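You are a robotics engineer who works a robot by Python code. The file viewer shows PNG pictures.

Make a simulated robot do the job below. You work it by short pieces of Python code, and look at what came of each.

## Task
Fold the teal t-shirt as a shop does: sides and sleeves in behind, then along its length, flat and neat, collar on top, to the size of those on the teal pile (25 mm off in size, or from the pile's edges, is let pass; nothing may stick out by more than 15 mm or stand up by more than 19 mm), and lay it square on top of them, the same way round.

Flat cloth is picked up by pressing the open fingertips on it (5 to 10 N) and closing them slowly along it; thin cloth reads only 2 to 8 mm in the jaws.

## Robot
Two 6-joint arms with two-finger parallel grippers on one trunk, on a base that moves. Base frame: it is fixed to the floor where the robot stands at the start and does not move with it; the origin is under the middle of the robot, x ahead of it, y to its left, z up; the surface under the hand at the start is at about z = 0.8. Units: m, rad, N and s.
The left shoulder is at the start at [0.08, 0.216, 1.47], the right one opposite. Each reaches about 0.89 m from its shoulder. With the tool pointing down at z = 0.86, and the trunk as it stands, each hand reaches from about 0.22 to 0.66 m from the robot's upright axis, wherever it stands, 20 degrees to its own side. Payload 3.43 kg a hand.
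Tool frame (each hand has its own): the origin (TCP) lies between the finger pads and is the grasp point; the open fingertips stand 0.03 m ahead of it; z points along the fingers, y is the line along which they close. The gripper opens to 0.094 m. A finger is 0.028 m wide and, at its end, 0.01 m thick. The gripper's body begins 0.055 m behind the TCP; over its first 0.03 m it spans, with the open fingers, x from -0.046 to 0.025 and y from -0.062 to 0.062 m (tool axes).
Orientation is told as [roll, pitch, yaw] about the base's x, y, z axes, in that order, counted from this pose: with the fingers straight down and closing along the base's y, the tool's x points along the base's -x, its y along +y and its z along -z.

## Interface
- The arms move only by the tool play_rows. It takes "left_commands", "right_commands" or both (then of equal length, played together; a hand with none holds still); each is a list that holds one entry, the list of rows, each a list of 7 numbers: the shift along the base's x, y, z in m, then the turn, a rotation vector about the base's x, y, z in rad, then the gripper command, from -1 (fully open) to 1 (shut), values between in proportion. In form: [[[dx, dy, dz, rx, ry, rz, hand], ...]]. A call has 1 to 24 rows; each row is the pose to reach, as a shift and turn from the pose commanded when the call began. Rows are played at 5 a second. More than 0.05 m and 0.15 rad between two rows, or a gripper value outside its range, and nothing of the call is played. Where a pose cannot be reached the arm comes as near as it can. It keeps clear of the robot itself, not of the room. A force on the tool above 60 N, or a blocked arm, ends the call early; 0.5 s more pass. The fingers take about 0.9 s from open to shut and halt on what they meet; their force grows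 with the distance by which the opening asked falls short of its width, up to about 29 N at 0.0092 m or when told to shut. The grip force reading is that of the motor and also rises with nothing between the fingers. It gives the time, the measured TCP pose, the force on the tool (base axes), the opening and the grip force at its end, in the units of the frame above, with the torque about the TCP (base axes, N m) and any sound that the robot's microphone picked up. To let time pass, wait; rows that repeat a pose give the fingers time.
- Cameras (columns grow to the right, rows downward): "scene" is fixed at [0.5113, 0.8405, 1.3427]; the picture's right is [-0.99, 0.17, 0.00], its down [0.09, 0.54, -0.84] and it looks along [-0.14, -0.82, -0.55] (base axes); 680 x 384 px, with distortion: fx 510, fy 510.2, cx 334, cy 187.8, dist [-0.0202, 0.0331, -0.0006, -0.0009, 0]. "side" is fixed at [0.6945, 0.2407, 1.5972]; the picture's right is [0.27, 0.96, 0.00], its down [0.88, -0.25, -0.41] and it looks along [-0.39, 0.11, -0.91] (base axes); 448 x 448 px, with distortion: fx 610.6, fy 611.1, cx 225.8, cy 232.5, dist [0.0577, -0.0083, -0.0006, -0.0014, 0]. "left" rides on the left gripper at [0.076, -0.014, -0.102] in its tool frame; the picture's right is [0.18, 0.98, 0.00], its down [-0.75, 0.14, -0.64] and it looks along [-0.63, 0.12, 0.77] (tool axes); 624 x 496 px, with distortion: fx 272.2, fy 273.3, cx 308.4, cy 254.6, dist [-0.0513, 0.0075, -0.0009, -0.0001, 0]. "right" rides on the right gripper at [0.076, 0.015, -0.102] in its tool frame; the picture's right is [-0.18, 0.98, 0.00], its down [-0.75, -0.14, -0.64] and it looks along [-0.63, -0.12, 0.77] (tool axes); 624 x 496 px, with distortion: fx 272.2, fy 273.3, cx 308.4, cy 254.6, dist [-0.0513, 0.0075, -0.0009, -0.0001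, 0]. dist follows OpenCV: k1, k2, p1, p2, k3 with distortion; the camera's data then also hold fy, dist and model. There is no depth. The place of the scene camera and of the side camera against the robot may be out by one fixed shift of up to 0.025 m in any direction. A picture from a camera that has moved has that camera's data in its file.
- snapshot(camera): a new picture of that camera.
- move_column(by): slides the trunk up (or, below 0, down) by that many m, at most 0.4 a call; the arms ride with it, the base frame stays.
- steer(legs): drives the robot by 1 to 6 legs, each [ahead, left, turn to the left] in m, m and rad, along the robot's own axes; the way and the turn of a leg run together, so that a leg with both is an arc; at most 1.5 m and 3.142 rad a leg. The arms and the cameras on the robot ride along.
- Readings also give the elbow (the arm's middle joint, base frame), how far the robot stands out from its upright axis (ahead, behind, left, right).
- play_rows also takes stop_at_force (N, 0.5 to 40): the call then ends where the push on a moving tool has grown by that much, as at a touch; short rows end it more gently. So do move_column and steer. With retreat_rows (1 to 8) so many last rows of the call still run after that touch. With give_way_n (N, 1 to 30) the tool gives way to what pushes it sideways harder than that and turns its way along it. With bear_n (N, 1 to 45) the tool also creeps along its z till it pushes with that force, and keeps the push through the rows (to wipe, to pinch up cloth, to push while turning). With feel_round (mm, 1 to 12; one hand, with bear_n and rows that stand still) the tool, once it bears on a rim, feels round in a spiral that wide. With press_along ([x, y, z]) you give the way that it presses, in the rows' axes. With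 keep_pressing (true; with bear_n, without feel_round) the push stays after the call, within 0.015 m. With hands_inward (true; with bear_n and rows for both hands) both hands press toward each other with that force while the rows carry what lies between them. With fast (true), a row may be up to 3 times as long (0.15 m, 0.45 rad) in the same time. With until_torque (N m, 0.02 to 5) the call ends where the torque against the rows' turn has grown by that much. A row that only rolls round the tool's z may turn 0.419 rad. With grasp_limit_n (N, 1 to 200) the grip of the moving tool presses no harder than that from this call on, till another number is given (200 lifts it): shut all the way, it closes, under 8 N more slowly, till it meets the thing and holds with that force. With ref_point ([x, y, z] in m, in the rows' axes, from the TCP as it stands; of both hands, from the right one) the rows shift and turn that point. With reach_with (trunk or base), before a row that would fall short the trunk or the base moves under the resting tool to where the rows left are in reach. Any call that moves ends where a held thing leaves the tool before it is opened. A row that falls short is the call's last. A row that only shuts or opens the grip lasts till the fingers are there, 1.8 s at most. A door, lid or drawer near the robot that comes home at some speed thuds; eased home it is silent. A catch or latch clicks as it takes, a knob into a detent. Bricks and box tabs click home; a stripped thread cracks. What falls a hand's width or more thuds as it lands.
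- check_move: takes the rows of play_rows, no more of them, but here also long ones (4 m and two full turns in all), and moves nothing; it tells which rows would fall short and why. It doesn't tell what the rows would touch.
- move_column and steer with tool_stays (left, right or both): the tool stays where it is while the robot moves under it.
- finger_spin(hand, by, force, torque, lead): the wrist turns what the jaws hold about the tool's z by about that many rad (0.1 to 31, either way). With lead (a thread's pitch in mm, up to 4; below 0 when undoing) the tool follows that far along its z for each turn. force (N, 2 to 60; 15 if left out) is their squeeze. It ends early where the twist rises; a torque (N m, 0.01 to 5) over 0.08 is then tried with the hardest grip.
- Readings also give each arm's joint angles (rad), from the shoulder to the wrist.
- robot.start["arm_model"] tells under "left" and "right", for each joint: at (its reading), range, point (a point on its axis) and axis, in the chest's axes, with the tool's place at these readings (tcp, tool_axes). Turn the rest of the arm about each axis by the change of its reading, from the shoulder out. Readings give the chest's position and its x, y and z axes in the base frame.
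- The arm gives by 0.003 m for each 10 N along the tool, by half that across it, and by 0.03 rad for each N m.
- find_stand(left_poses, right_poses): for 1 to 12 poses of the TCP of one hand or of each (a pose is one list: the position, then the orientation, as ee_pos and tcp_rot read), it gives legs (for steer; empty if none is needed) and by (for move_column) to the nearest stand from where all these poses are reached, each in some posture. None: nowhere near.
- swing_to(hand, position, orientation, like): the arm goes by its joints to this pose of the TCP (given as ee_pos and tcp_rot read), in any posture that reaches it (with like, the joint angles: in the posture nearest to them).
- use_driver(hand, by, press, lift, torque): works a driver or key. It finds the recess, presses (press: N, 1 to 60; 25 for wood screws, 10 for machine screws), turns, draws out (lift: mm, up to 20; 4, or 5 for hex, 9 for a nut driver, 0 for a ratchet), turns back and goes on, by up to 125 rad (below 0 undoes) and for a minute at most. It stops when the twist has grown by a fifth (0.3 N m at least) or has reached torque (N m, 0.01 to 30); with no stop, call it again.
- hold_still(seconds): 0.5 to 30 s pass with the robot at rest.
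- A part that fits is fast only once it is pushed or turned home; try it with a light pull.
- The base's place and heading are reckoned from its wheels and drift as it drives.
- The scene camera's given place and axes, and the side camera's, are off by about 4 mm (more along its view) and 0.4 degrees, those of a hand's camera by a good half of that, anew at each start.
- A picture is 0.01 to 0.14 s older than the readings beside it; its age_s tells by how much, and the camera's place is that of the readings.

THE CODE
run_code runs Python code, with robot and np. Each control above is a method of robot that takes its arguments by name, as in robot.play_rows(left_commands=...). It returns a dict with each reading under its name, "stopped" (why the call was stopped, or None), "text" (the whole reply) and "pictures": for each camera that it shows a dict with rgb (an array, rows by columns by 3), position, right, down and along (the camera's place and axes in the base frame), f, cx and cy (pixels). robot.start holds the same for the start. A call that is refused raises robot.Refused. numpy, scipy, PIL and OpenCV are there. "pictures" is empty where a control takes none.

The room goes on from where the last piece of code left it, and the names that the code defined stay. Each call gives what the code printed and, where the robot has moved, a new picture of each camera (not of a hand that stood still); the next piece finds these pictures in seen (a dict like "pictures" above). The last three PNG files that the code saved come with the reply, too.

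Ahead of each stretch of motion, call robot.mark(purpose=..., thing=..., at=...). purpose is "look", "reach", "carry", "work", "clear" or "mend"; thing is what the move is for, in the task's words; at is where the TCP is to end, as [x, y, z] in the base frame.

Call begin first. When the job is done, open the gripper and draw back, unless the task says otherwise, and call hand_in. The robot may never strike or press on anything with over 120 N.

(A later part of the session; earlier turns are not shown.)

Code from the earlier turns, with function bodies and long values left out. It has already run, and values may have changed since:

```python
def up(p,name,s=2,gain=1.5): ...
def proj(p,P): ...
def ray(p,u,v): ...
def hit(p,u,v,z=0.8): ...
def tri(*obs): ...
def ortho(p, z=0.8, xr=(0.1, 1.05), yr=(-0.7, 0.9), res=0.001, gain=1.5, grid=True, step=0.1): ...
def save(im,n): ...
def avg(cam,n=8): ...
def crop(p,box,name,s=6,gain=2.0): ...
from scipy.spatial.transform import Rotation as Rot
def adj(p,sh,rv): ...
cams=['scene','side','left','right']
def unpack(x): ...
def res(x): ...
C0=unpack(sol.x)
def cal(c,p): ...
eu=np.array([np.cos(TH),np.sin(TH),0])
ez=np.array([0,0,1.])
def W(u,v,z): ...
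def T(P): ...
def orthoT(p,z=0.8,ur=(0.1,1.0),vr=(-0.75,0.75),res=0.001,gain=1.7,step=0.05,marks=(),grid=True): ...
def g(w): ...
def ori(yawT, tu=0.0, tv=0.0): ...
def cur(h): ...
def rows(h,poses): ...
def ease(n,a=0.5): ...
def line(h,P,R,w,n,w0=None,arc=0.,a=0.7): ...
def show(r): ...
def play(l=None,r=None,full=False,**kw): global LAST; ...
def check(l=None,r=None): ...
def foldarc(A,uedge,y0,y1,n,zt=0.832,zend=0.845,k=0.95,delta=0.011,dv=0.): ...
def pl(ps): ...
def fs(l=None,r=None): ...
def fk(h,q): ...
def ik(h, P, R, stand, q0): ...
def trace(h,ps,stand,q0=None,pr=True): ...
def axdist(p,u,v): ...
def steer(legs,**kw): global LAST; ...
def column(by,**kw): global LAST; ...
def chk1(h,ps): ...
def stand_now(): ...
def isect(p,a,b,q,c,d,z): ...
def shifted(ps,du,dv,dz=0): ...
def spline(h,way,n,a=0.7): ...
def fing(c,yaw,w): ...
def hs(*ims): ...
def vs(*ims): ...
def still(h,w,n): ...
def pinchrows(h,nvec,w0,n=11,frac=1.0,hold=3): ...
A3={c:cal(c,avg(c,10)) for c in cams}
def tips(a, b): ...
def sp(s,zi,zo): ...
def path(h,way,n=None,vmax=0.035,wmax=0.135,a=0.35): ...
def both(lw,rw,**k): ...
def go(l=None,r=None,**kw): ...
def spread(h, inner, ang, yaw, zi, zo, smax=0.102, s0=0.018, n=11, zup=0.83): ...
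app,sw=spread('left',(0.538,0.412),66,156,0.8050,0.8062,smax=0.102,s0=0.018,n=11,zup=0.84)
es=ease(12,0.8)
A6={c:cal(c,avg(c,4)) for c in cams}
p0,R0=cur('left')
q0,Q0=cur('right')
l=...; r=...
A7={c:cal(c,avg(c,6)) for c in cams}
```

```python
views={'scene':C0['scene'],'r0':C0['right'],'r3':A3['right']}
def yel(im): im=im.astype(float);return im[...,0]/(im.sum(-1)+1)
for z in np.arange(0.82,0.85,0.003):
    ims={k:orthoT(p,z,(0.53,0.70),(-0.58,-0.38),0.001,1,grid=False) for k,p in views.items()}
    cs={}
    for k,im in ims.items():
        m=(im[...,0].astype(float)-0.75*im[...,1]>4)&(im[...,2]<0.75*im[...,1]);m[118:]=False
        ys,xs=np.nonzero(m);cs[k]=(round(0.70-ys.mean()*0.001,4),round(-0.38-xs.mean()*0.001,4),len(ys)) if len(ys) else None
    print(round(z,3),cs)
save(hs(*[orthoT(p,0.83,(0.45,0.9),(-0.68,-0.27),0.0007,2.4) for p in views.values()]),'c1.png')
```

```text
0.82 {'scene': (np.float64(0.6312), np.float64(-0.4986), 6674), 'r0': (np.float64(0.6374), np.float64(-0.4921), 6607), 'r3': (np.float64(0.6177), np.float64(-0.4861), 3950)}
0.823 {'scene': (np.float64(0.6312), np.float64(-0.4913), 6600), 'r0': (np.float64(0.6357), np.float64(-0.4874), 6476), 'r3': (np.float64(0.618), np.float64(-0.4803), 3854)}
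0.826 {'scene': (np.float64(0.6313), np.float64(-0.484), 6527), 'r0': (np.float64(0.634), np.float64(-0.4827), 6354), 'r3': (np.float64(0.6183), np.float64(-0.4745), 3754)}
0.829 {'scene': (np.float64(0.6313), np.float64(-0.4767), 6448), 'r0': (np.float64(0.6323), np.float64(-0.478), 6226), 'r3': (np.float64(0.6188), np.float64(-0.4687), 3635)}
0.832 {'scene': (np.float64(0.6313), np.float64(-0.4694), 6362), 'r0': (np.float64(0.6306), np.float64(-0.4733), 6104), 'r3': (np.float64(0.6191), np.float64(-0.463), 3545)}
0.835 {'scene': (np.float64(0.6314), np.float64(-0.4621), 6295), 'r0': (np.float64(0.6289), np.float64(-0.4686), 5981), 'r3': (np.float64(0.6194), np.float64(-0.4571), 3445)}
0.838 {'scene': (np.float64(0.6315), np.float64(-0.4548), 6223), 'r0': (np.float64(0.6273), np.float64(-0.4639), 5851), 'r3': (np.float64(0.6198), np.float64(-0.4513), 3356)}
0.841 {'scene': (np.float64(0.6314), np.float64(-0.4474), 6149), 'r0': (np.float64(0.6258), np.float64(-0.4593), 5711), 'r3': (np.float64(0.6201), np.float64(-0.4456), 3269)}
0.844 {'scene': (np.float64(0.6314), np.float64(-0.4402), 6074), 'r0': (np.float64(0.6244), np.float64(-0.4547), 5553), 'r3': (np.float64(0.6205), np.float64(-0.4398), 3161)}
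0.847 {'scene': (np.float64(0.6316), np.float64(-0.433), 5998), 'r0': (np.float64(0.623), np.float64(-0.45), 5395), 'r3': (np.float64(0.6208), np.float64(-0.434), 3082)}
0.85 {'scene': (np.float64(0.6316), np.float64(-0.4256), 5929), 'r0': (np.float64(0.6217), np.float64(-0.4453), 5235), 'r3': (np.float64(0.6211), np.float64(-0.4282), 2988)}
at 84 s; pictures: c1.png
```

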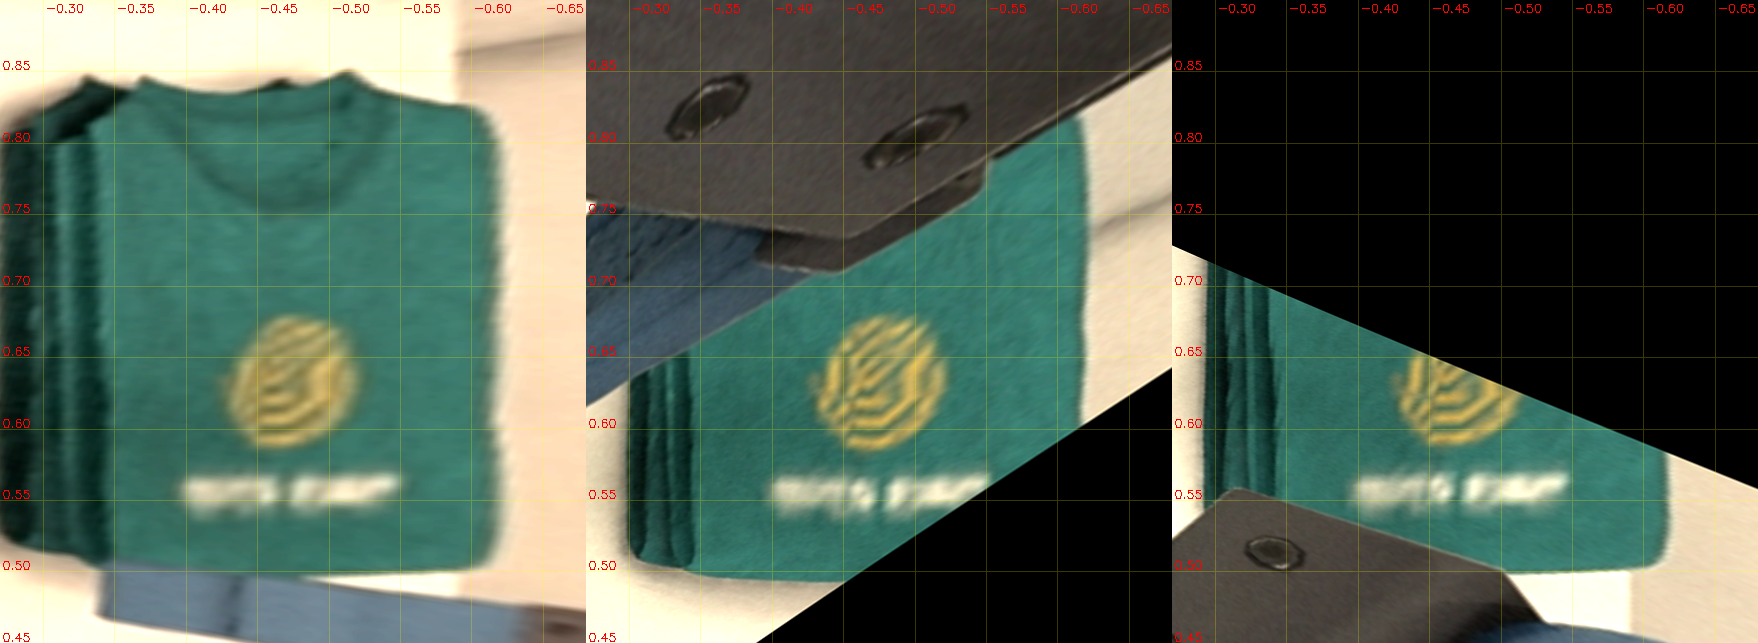

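```python
OP=0.034
def dirv(a): return np.array([np.cos(np.radians(a)),np.sin(np.radians(a))])
TIP=np.array([0.817,0.431]);nL=dirv(195.6)
Lopen=TIP+(0.019+OP/2)*nL
K=np.array([0.698,-0.102]);nR=dirv(127.4)
Ropen=K+[-0.012,0.010]+(0.005+OP/2)*nR
print(Lopen,Ropen)
l,r=both([(W(0.62,0.445,1.02),ori(112),OP),(W(*Lopen,1.07),ori(105.6),OP)],[(W(*Ropen,1.07),ori(-142.6),OP)])
if go(l,r): column(-0.18)
A7={c:cal(c,avg(c,4)) for c in cams}
i1=orthoT(A7['left'],0.802,(0.62,0.92),(0.25,0.6),0.0005,2.2,marks=fing(Lopen,105.6,OP))
i2=orthoT(A7['right'],0.802,(0.52,0.82),(-0.25,0.1),0.0005,2.2,marks=fing(Ropen,-142.6,OP))
save(hs(i1,i2),'c1.png')
```

```text
[0.78232615 0.42131889] [ 0.67263773 -0.07452288]
stopped None t 87.2
left uvz [0.7817 0.4214 1.07  ] rot [-1.000e-01 -2.000e-01  1.138e+02] F [-1.7, -1.1, -1.0] w 0.0338 gf 0.1 elb [0.462 0.439 1.267] q [0.093, 0.876, 0.0, 0.838, -0.005, -1.714, 1.899]
right uvz [ 0.6725 -0.0743  1.0697] rot [   0.    -0.2 -134.5] F [-4.5, -6.7, -3.9] w 0.0341 gf 0.0 elb [ 0.362 -0.019  1.225] q [0.028, 0.728, 0.0, 1.115, -0.003, -1.847, 2.313]
chest [0.0135, 0.2582, 1.4703] base [0.0154, 0.2587, -0.006]
stopped None t 89.9
left uvz [0.7812 0.4216 0.8905] rot [-1.000e-01 -2.000e-01  1.138e+02] F [0.2, -0.7, 0.7] w 0.0338 gf 0.1 elb [0.462 0.439 1.086] q [0.093, 0.873, 0.0, 0.845, -0.005, -1.717, 1.899]
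right uvz [ 0.6725 -0.0749  0.8905] rot [   0.    -0.2 -134.5] F [-6.5, -6.8, -4.4] w 0.0341 gf 0.0 elb [ 0.362 -0.019  1.045] q [0.03, 0.73, 0.0, 1.117, -0.003, -1.85, 2.311]
chest [0.0134, 0.2581, 1.2899] base [0.0155, 0.2587, -0.006]
at 90 s; pictures: scene, right, left, side, c1.png
```

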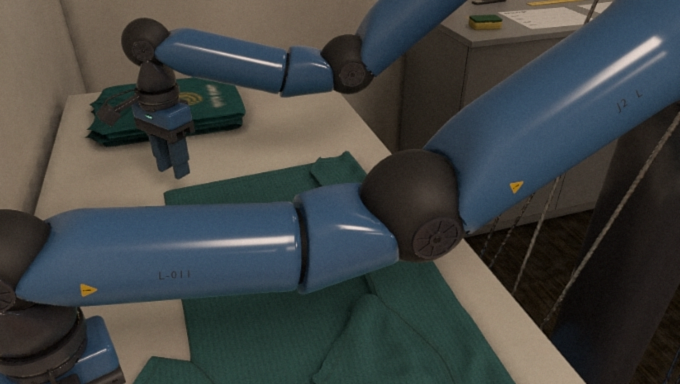

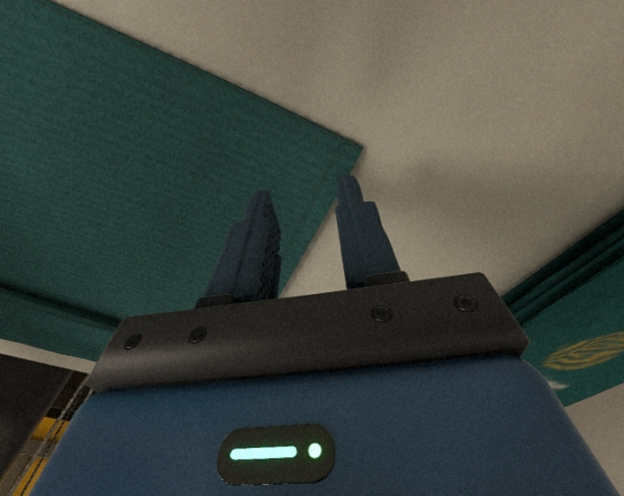

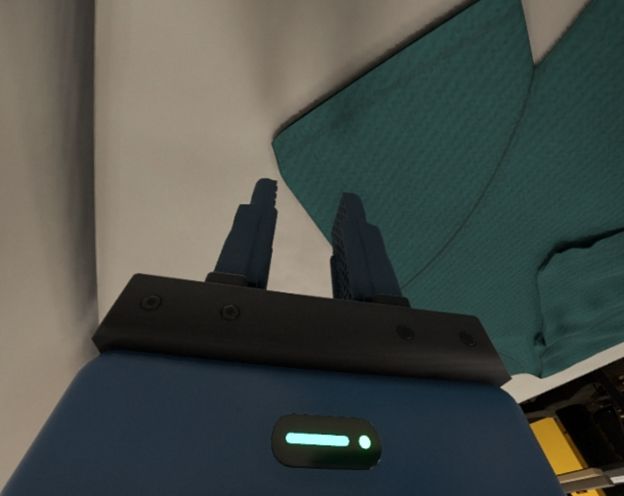

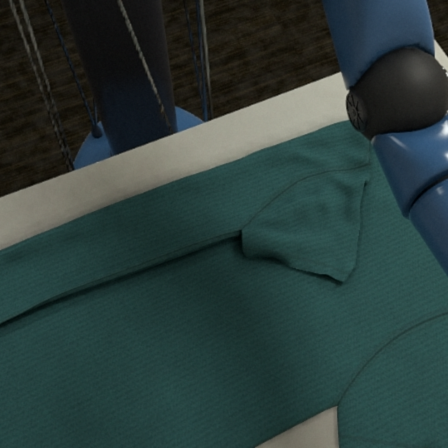

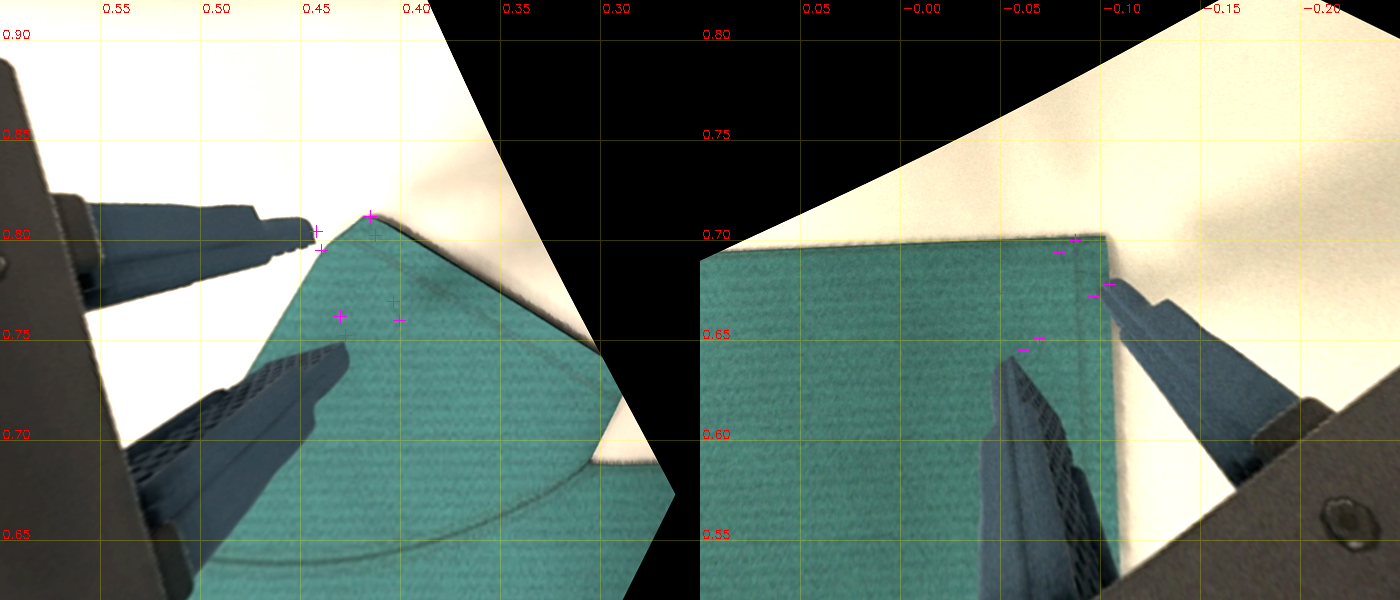

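```python
nL=dirv(190);Lopen=np.array([0.801,0.416])+(0.005+OP/2)*nL;Ropen=Ropen+[0.003,0.0]
l,r=both([(W(*Lopen,0.85),ori(100),OP),(W(*Lopen,0.836),ori(100),OP)],[(W(*Ropen,0.85),ori(-142.6),OP),(W(*Ropen,0.836),ori(-142.6),OP)],vmax=0.016,a=0.6)
if go(l,r):
    play(still('left',OP,5),still('right',OP,5),bear_n=6)
    play(pinchrows('left',nL,OP,n=9),pinchrows('right',nR,OP,n=9),bear_n=6)
```

```text
stopped None t 91.3
left uvz [0.7797 0.412  0.8354] rot [3.000e-01 1.000e-01 1.083e+02] F [0.1, -1.1, 0.2] w 0.0338 gf 0.1 elb [0.465 0.434 1.091] q [0.079, 0.89, 0.0, 0.639, 0.002, -1.534, 1.815]
right uvz [ 0.6752 -0.0739  0.8354] rot [   0.3    0.  -134.5] F [-4.9, -6.3, -4.2] w 0.0341 gf 0.1 elb [ 0.359 -0.017  1.041] q [0.026, 0.717, 0.0, 0.969, -0.003, -1.682, 2.314]
chest [0.0138, 0.2581, 1.2899] base [0.0155, 0.2587, -0.006]
stopped None t 92.5
left uvz [0.7784 0.4125 0.8326] rot [1.000e-01 1.000e-01 1.083e+02] F [-0.5, -1.5, 5.1] w 0.0338 gf 0.1 elb [0.466 0.434 1.093] q [0.08, 0.895, 0.0, 0.614, 0.003, -1.513, 1.815]
right uvz [ 0.6756 -0.074   0.8323] rot [ 4.000e-01  1.000e-01 -1.345e+02] F [-5.8, -5.9, 5.8] w 0.0343 gf 0.2 elb [ 0.361 -0.018  1.043] q [0.026, 0.726, 0.0, 0.939, -0.003, -1.66, 2.314]
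chest [0.0113, 0.2582, 1.2899] base [0.0154, 0.2587, -0.006]
stopped None t 95.5
left uvz [0.7649 0.4096 0.8325] rot [-4.000e-01  1.000e-01  1.084e+02] F [1.9, 0.4, 6.5] w 0.0024 gf 6.8 elb [0.447 0.434 1.065] q [0.073, 0.805, 0.0, 0.792, 0.0, -1.592, 1.826]
right uvz [ 0.6668 -0.0631  0.8323] rot [   0.5    0.  -134.5] F [-3.7, -8.1, 6.8] w 0.0 gf 1.8 elb [ 0.351 -0.012  1.032] q [0.009, 0.681, 0.0, 1.021, -0.007, -1.696, 2.332]
chest [0.0121, 0.2581, 1.2899] base [0.0155, 0.2587, -0.006]
at 96 s; pictures: scene, right, left, side
```

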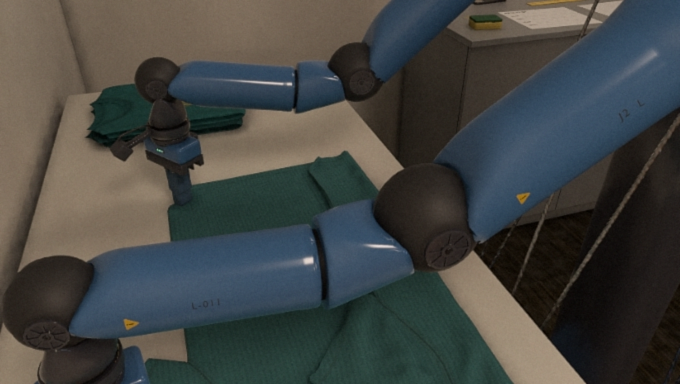

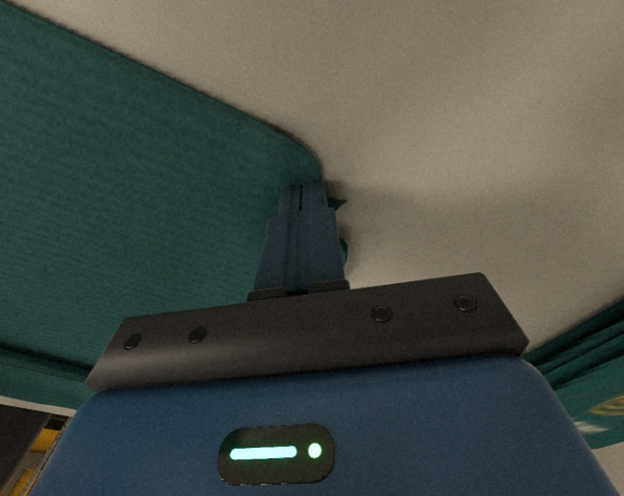

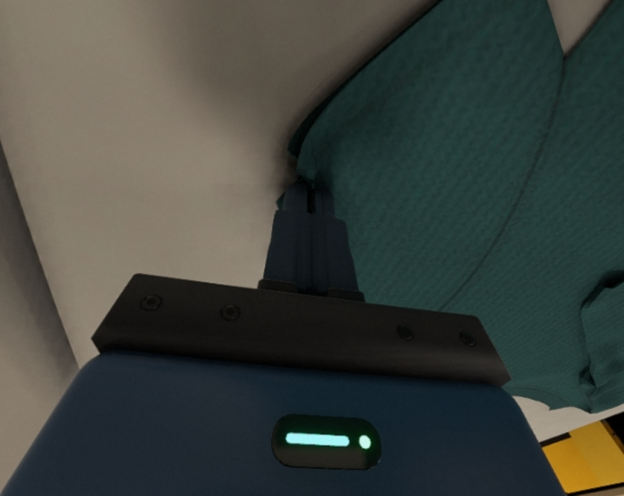

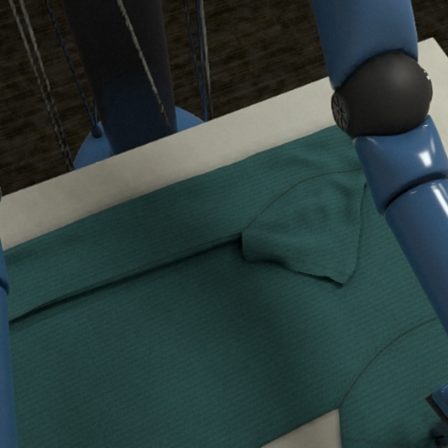

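```python
A8={c:cal(c,avg(c,8)) for c in cams}
crop(A8['right'],(220,100,400,300),'c1.png',5,3.0)
crop(A8['left'],(220,80,400,280),'c2.png',5,3.0)
crop(A8['scene'],(140,160,260,250),'c3.png',8,3.0)
```

```text
at 96 s; pictures: c1.png, c2.png, c3.png
```

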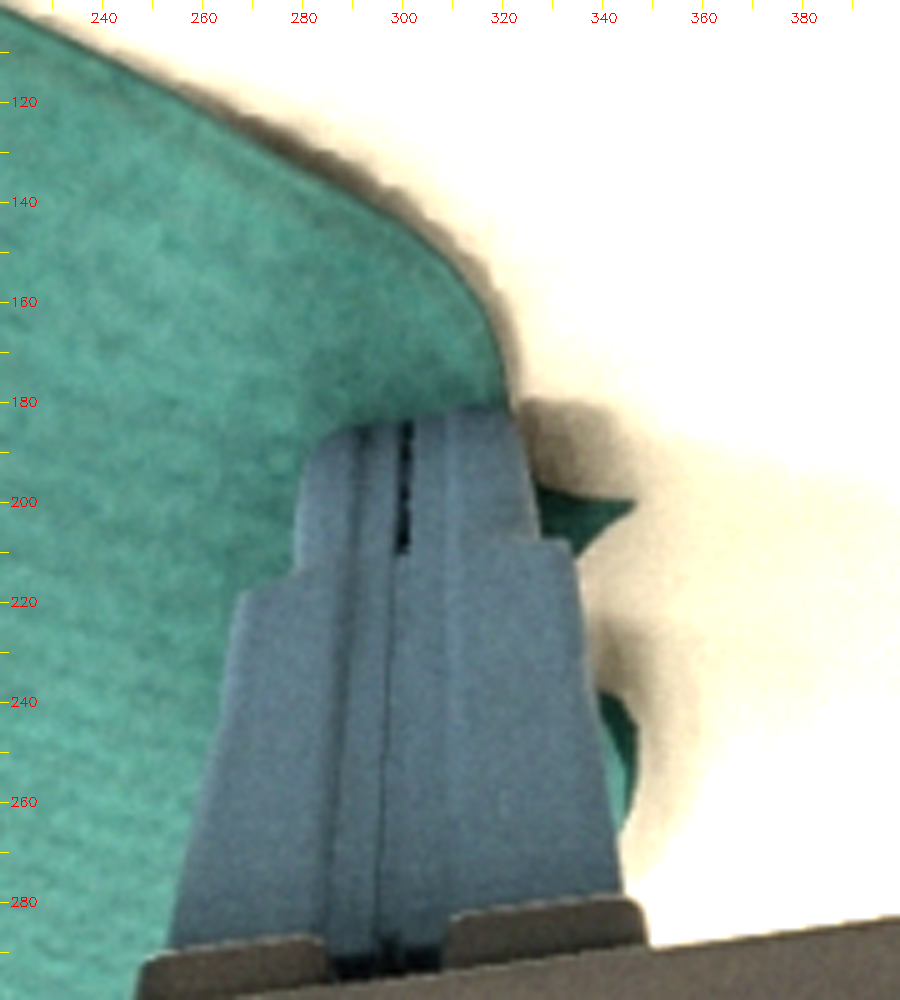

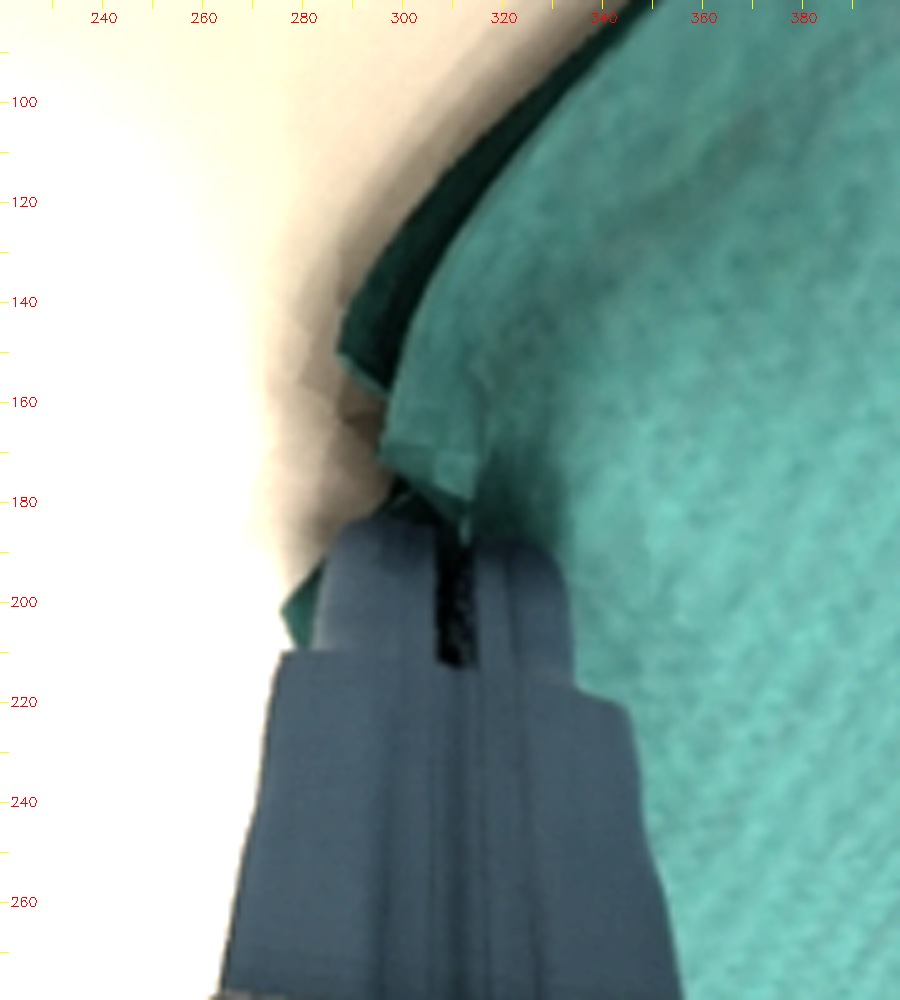

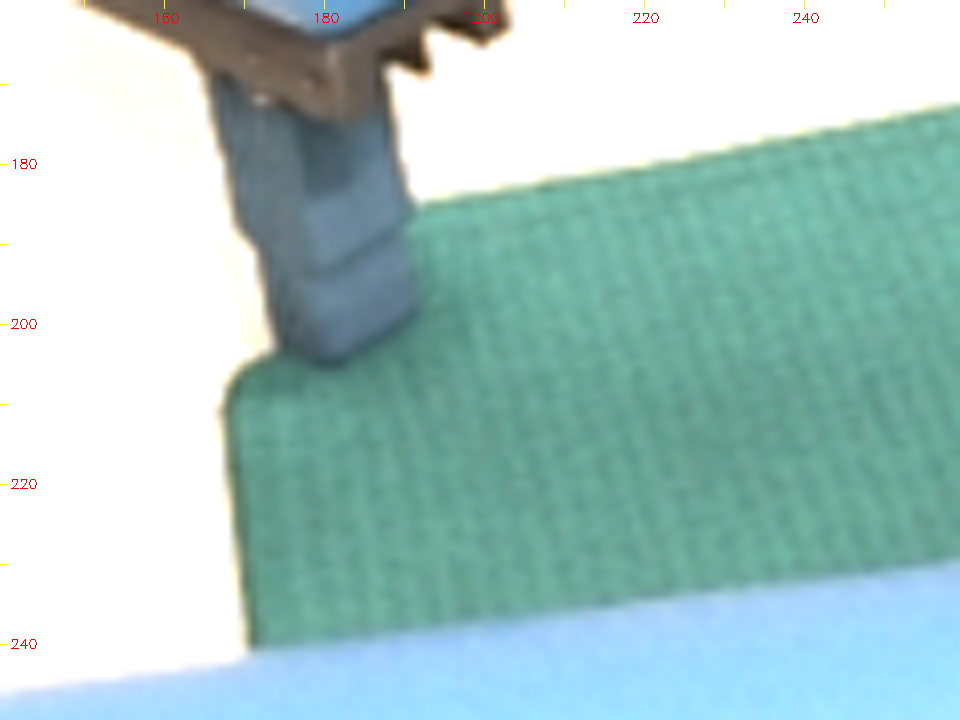

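```python
def tipP(u,v,z,R,w=0.): return (W(u,v,z)-0.03*R.apply([0,0,-1]),R,w)
def tipnow(h): p,R=cur(h);return T(p+0.03*R.apply([0,0,-1]))
def arc2(A,ul,h,y0,y1,tmid,tend,n,zend,z0=0.8025):
    out=[]
    for s in ease(n,0.5):
        th=np.pi*s;c=(1-np.cos(th))/2
        tilt=np.interp(s,[0,0.15,0.55,1],[0,0.15*tmid,tmid,tend])
        out.append(tipP(A[0]+(ul-A[0])*c,A[1],z0+(zend-z0)*c+h*np.sin(th)**1.2,ori(y0+(y1-y0)*s,tilt)))
    return out
Ls=tipnow('left');Rs=tipnow('right')
la=arc2(Ls,0.445,0.155,100,82,38,30,24,0.822);ra=arc2(Rs,0.53,0.075,-142.6,-40,12,10,24,0.817)
robot.mark(purpose='work',thing='fold the far side and sleeve of the teal t-shirt in',at=la[-1][0].tolist())
print(robot.check_move(left_commands=rows('left',la),right_commands=rows('right',ra))['text'])
_=trace('left',la[3::4],stand_now(),[0,0.8,0,1,0,-1.6,1.8])
go(la[:8],ra[:8])
```

```text
every row is in reach
l [0.752 0.41  0.878] q [   4   40   64    0 -100  102] err 0.000 elb [0.42 0.43 1.04]
l [0.694 0.41  0.952] q [   3   28   99   -2 -110   99] err 0.000 elb [0.36 0.44 0.99]
l [0.588 0.41  0.992] q [   0    9  133   -5 -108   96] err 0.000 elb [0.25 0.44 0.94]
l [0.49 0.41 0.96] q [  -4  -11  146   -7 -101   96] err 0.000 elb [0.13 0.46 0.93]
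l [0.44  0.41  0.892] q [ -7 -25 143  -8 -88  97] err 0.000 elb [0.04 0.49 0.95]
l [0.43  0.41  0.848] q [ -7 -28 138  -8 -81  96] err 0.000 elb [0.03 0.49 0.95]
stopped None t 98.3
left uvz [0.6929 0.4094 0.9481] rot [-16.6   1.6 102.4] F [-0.5, 0.2, -0.3] w 0.0024 gf 6.1 elb [0.359 0.436 0.984] q [0.054, 0.473, 0.0, 1.738, -0.023, -1.922, 1.733]
right uvz [ 0.6367 -0.0628  0.8872] rot [   4.5    2.3 -104.4] F [-3.9, -4.7, -3.8] w 0.0 gf 0.1 elb [ 0.317 -0.01   1.002] q [0.028, 0.555, 0.0, 1.419, 0.023, -1.887, 1.798]
chest [0.014, 0.2581, 1.2899] base [0.0154, 0.2587, -0.006]
at 98 s; pictures: scene, right, left, side
```

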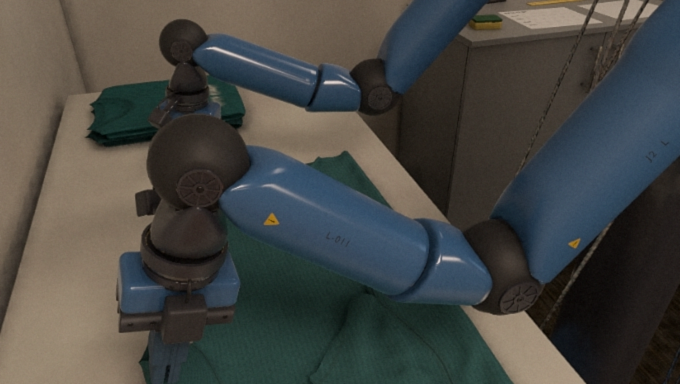

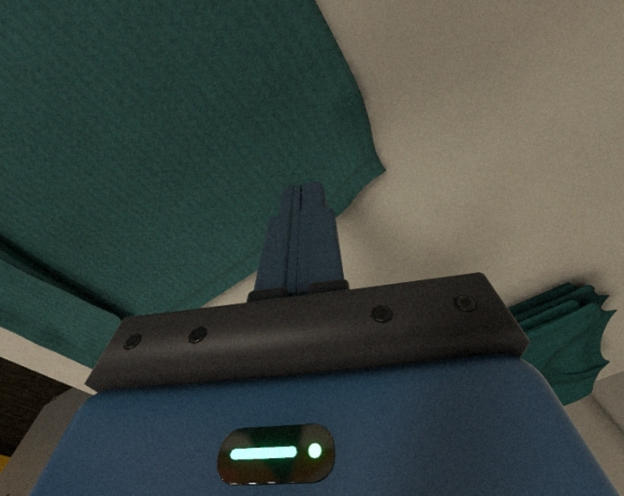

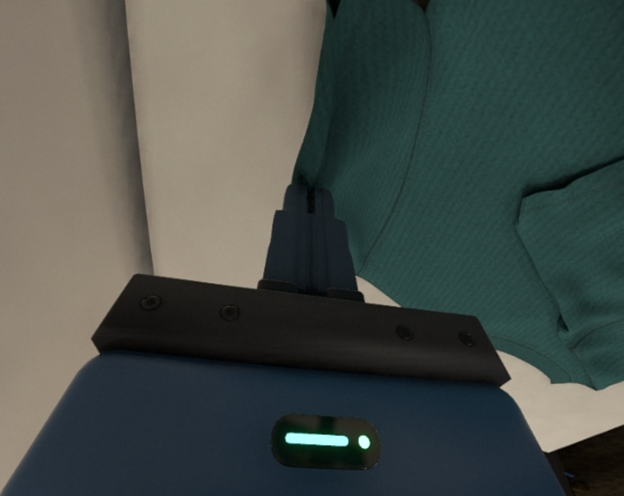

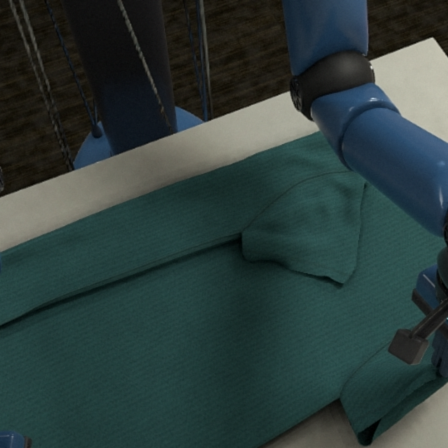

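```python
A8={c:cal(c,avg(c,4)) for c in ['right']}
K=T(hit(A8['right'],385.5,170,0.803))[:2];print(K)
OP=0.046;nR=dirv(127.4);Ropen=K+[-0.013,0.011]+(0.005+OP/2)*nR
save(orthoT(A8['right'],0.802,(0.52,0.82),(-0.25,0.1),0.0005,2.2,marks=fing(Ropen,-142.6,OP)),'c1.png')
robot.mark(purpose='mend',thing='far hem corner of the teal t-shirt',at=W(*Ropen,0.832).tolist())
if go(r=path('right',[(W(*Ropen,0.858),ori(-140),OP),(W(*Ropen,0.836),ori(-142.6),OP)],vmax=0.016,a=0.5)):
    play(r=still('right',OP,5),bear_n=4)
    play(r=pinchrows('right',nR,OP,n=12),bear_n=4)
```

```text
[ 0.69026269 -0.09507494]
stopped None t 100.5
left uvz [0.6929 0.4094 0.948 ] rot [-16.6   1.6 102.4] F [-1.1, 0.2, -0.7] w 0.0024 gf 7.0 elb [0.359 0.436 0.984] q [0.054, 0.473, 0.0, 1.738, -0.023, -1.922, 1.733]
right uvz [ 0.6599 -0.0616  0.8359] rot [ 2.00e-01 -1.00e-01 -1.34e+02] F [-5.0, -5.7, -2.6] w 0.0461 gf 0.0 elb [ 0.344 -0.011  1.025] q [0.01, 0.654, 0.0, 1.082, -0.003, -1.737, 2.323]
chest [0.014, 0.2582, 1.2899] base [0.0155, 0.2587, -0.006]
stopped None t 101.7
left uvz [0.6921 0.4096 0.9482] rot [-16.6   1.7 102.4] F [-0.5, 0.6, -0.1] w 0.0024 gf 6.1 elb [0.358 0.437 0.984] q [0.054, 0.473, 0.0, 1.738, -0.023, -1.92, 1.733]
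right uvz [ 0.66   -0.0616  0.8323] rot [ 2.000e-01 -1.000e-01 -1.345e+02] F [-7.4, -7.1, 5.2] w 0.0461 gf 0.1 elb [ 0.345 -0.011  1.026] q [0.009, 0.656, 0.0, 1.066, -0.003, -1.721, 2.332]
chest [0.0128, 0.2584, 1.2899] base [0.0154, 0.2587, -0.006]
stopped None t 105.1
left uvz [0.6922 0.4095 0.9485] rot [-16.7   1.7 102.4] F [-0.8, 1.1, -0.7] w 0.0024 gf 6.8 elb [0.359 0.436 0.984] q [0.054, 0.473, 0.0, 1.738, -0.023, -1.922, 1.733]
right uvz [ 0.6481 -0.045   0.8324] rot [ 7.000e-01 -1.000e-01 -1.344e+02] F [-2.7, -8.9, 3.8] w 0.0041 gf 29.1 elb [ 0.331 -0.002  1.012] q [-0.019, 0.602, 0.0, 1.162, -0.009, -1.758, 2.358]
chest [0.0129, 0.2582, 1.2899] base [0.0154, 0.2587, -0.006]
at 105 s; pictures: scene, right, side, c1.png
```

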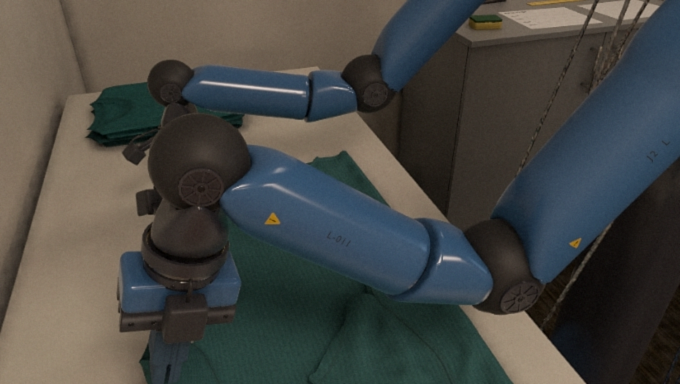

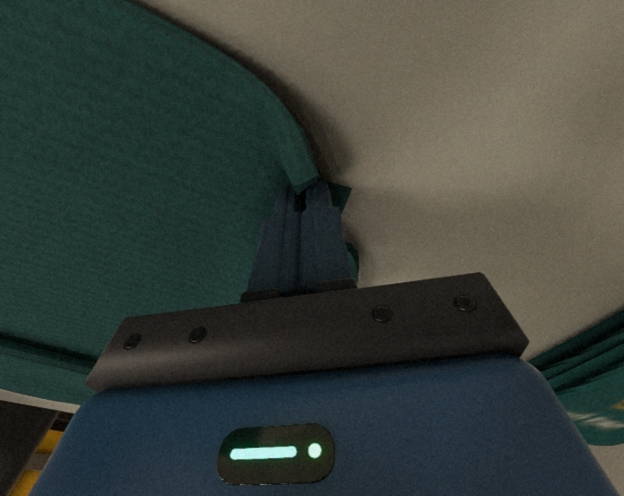

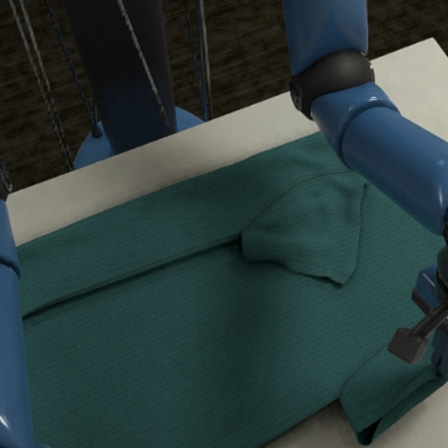

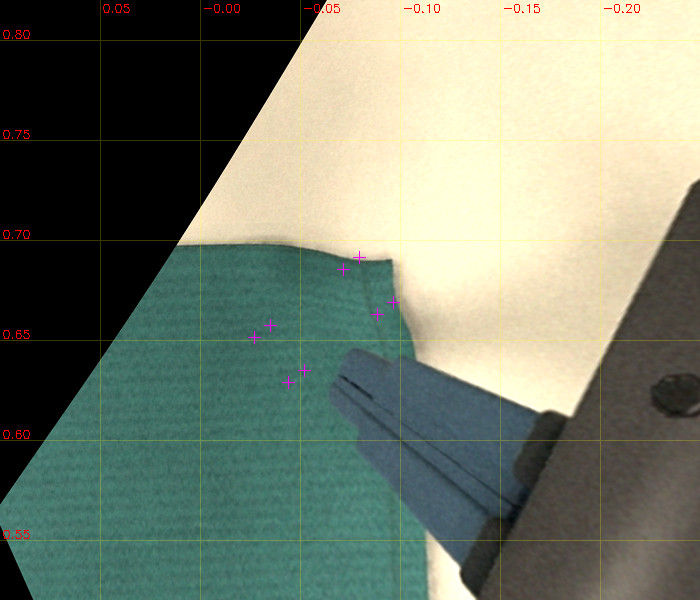

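```python
Rs=tipnow('right')
ra=arc2(Rs,0.545,0.066,-142.6,-45,12,14,19,0.818)
la2=[la[7]]*1+[tipP(*(tipnow('left')*(1-s)+T(la[8][0]+0.03*la[8][1].apply([0,0,-1]))*s),Rot.from_rotvec((la[8][1]*la[7][1].inv()).as_rotvec()*s)*la[7][1]) for s in (0.2,0.55)]+la[8:]
robot.mark(purpose='work',thing='fold the far side and sleeve of the teal t-shirt in',at=la[-1][0].tolist())
go(la2,ra)
A8={c:cal(c,avg(c,4)) for c in cams}
save(orthoT(A8['side'],0.808,(0.22,0.72),(-0.15,0.7),0.0006,2.0),'c1.png')
```

```text
stopped None t 109.9
left uvz [0.4308 0.4096 0.8478] rot [-29.6  -4.1  91.6] F [-2.1, 1.2, -0.3] w 0.0024 gf 6.5 elb [0.029 0.492 0.953] q [-0.122, -0.487, 0.0, 2.405, -0.14, -1.415, 1.693]
right uvz [ 0.5366 -0.0448  0.8426] rot [  9.2  -9.8 -37.5] F [-2.6, -2.2, -0.7] w 0.0041 gf 28.8 elb [0.191 0.011 0.939] q [0.033, 0.164, 0.0, 1.854, 0.033, -1.785, 0.614]
chest [0.0134, 0.2582, 1.2899] base [0.0155, 0.2587, -0.006]
at 110 s; pictures: scene, right, left, side, c1.png
```

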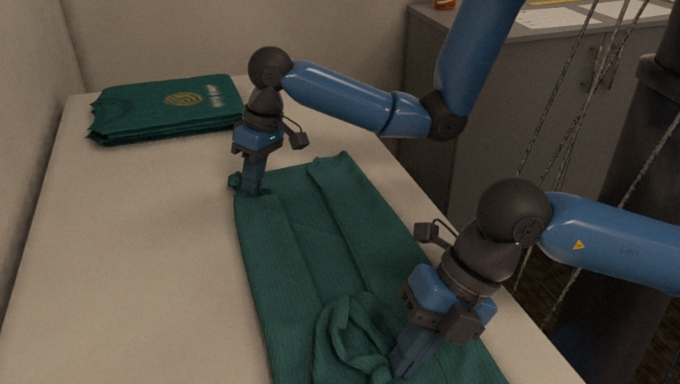

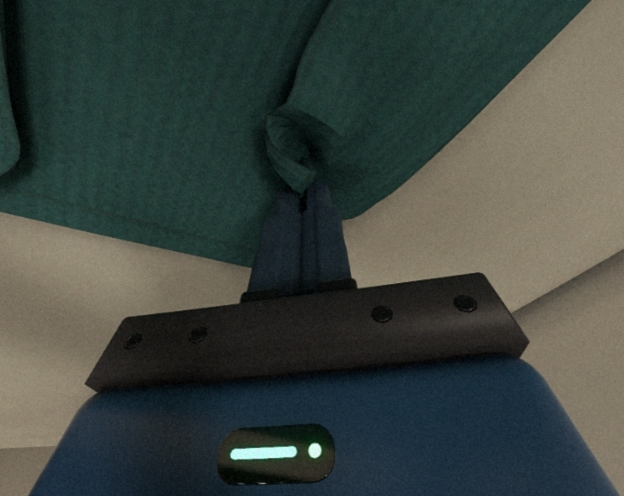

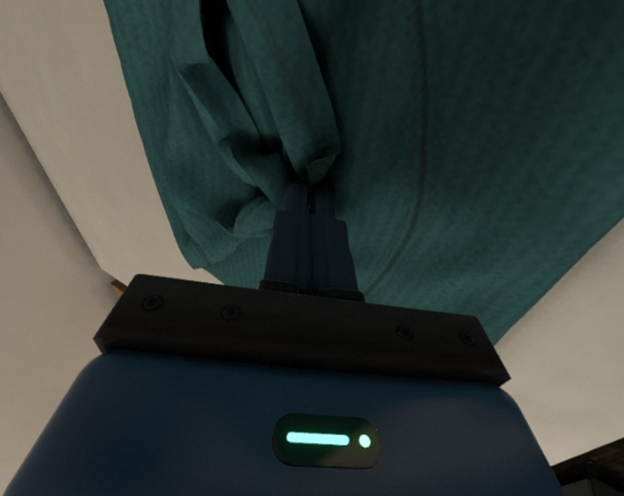

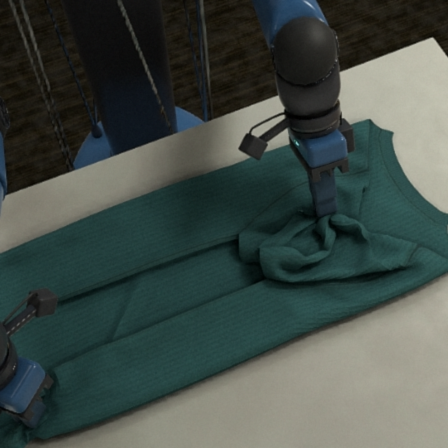

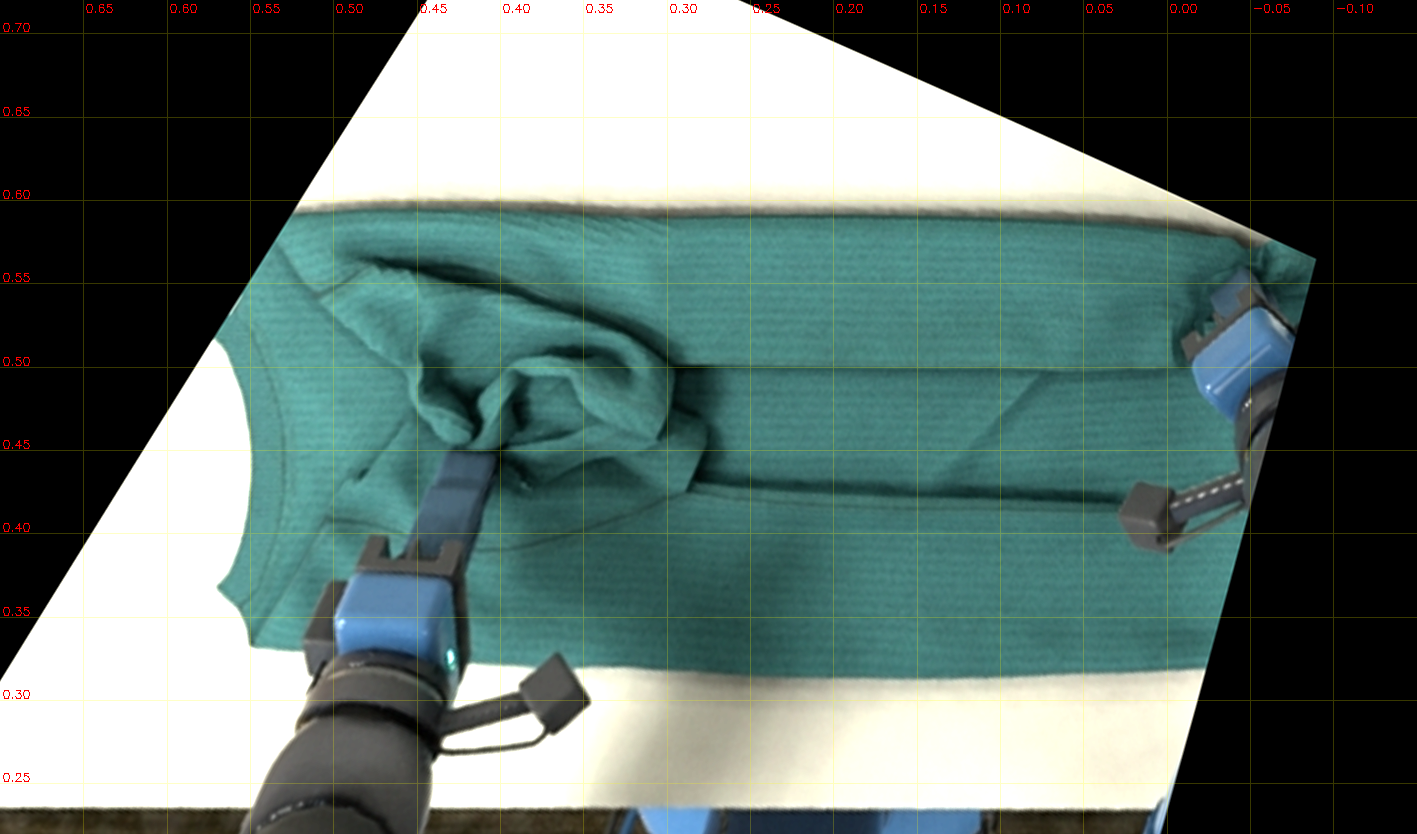

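```python
Lt=tipnow('left')
go(l=path('left',[tipP(0.425,0.41,0.84,ori(83,30)),tipP(0.402,0.412,0.826,ori(83,30))],vmax=0.01,a=0.6))
A8={c:cal(c,avg(c,6)) for c in cams}
save(orthoT(A8['side'],0.81,(0.28,0.65),(0.2,0.62),0.0004,2.2),'c1.png')
crop(A8['left'],(100,0,450,300),'c2.png',3,3.0)
crop(A8['scene'],(270,270,470,384),'c3.png',6,2.8)
```

```text
stopped None t 112.0
left uvz [0.387  0.4116 0.8522] rot [-29.7  -4.1  91.6] F [-0.1, -0.4, 1.0] w 0.0019 gf 28.9 elb [-0.012  0.517  0.975] q [-0.197, -0.628, 0.0, 2.489, -0.178, -1.368, 1.775]
right uvz [ 0.5364 -0.0448  0.8425] rot [  9.2  -9.8 -37.5] F [-2.9, -2.3, 0.6] w 0.0041 gf 29.5 elb [0.191 0.011 0.939] q [0.033, 0.164, 0.0, 1.854, 0.033, -1.785, 0.614]
chest [0.0134, 0.2582, 1.2899] base [0.0155, 0.2587, -0.006]
at 112 s; pictures: scene, left, side, c1.png, c2.png, c3.png
```

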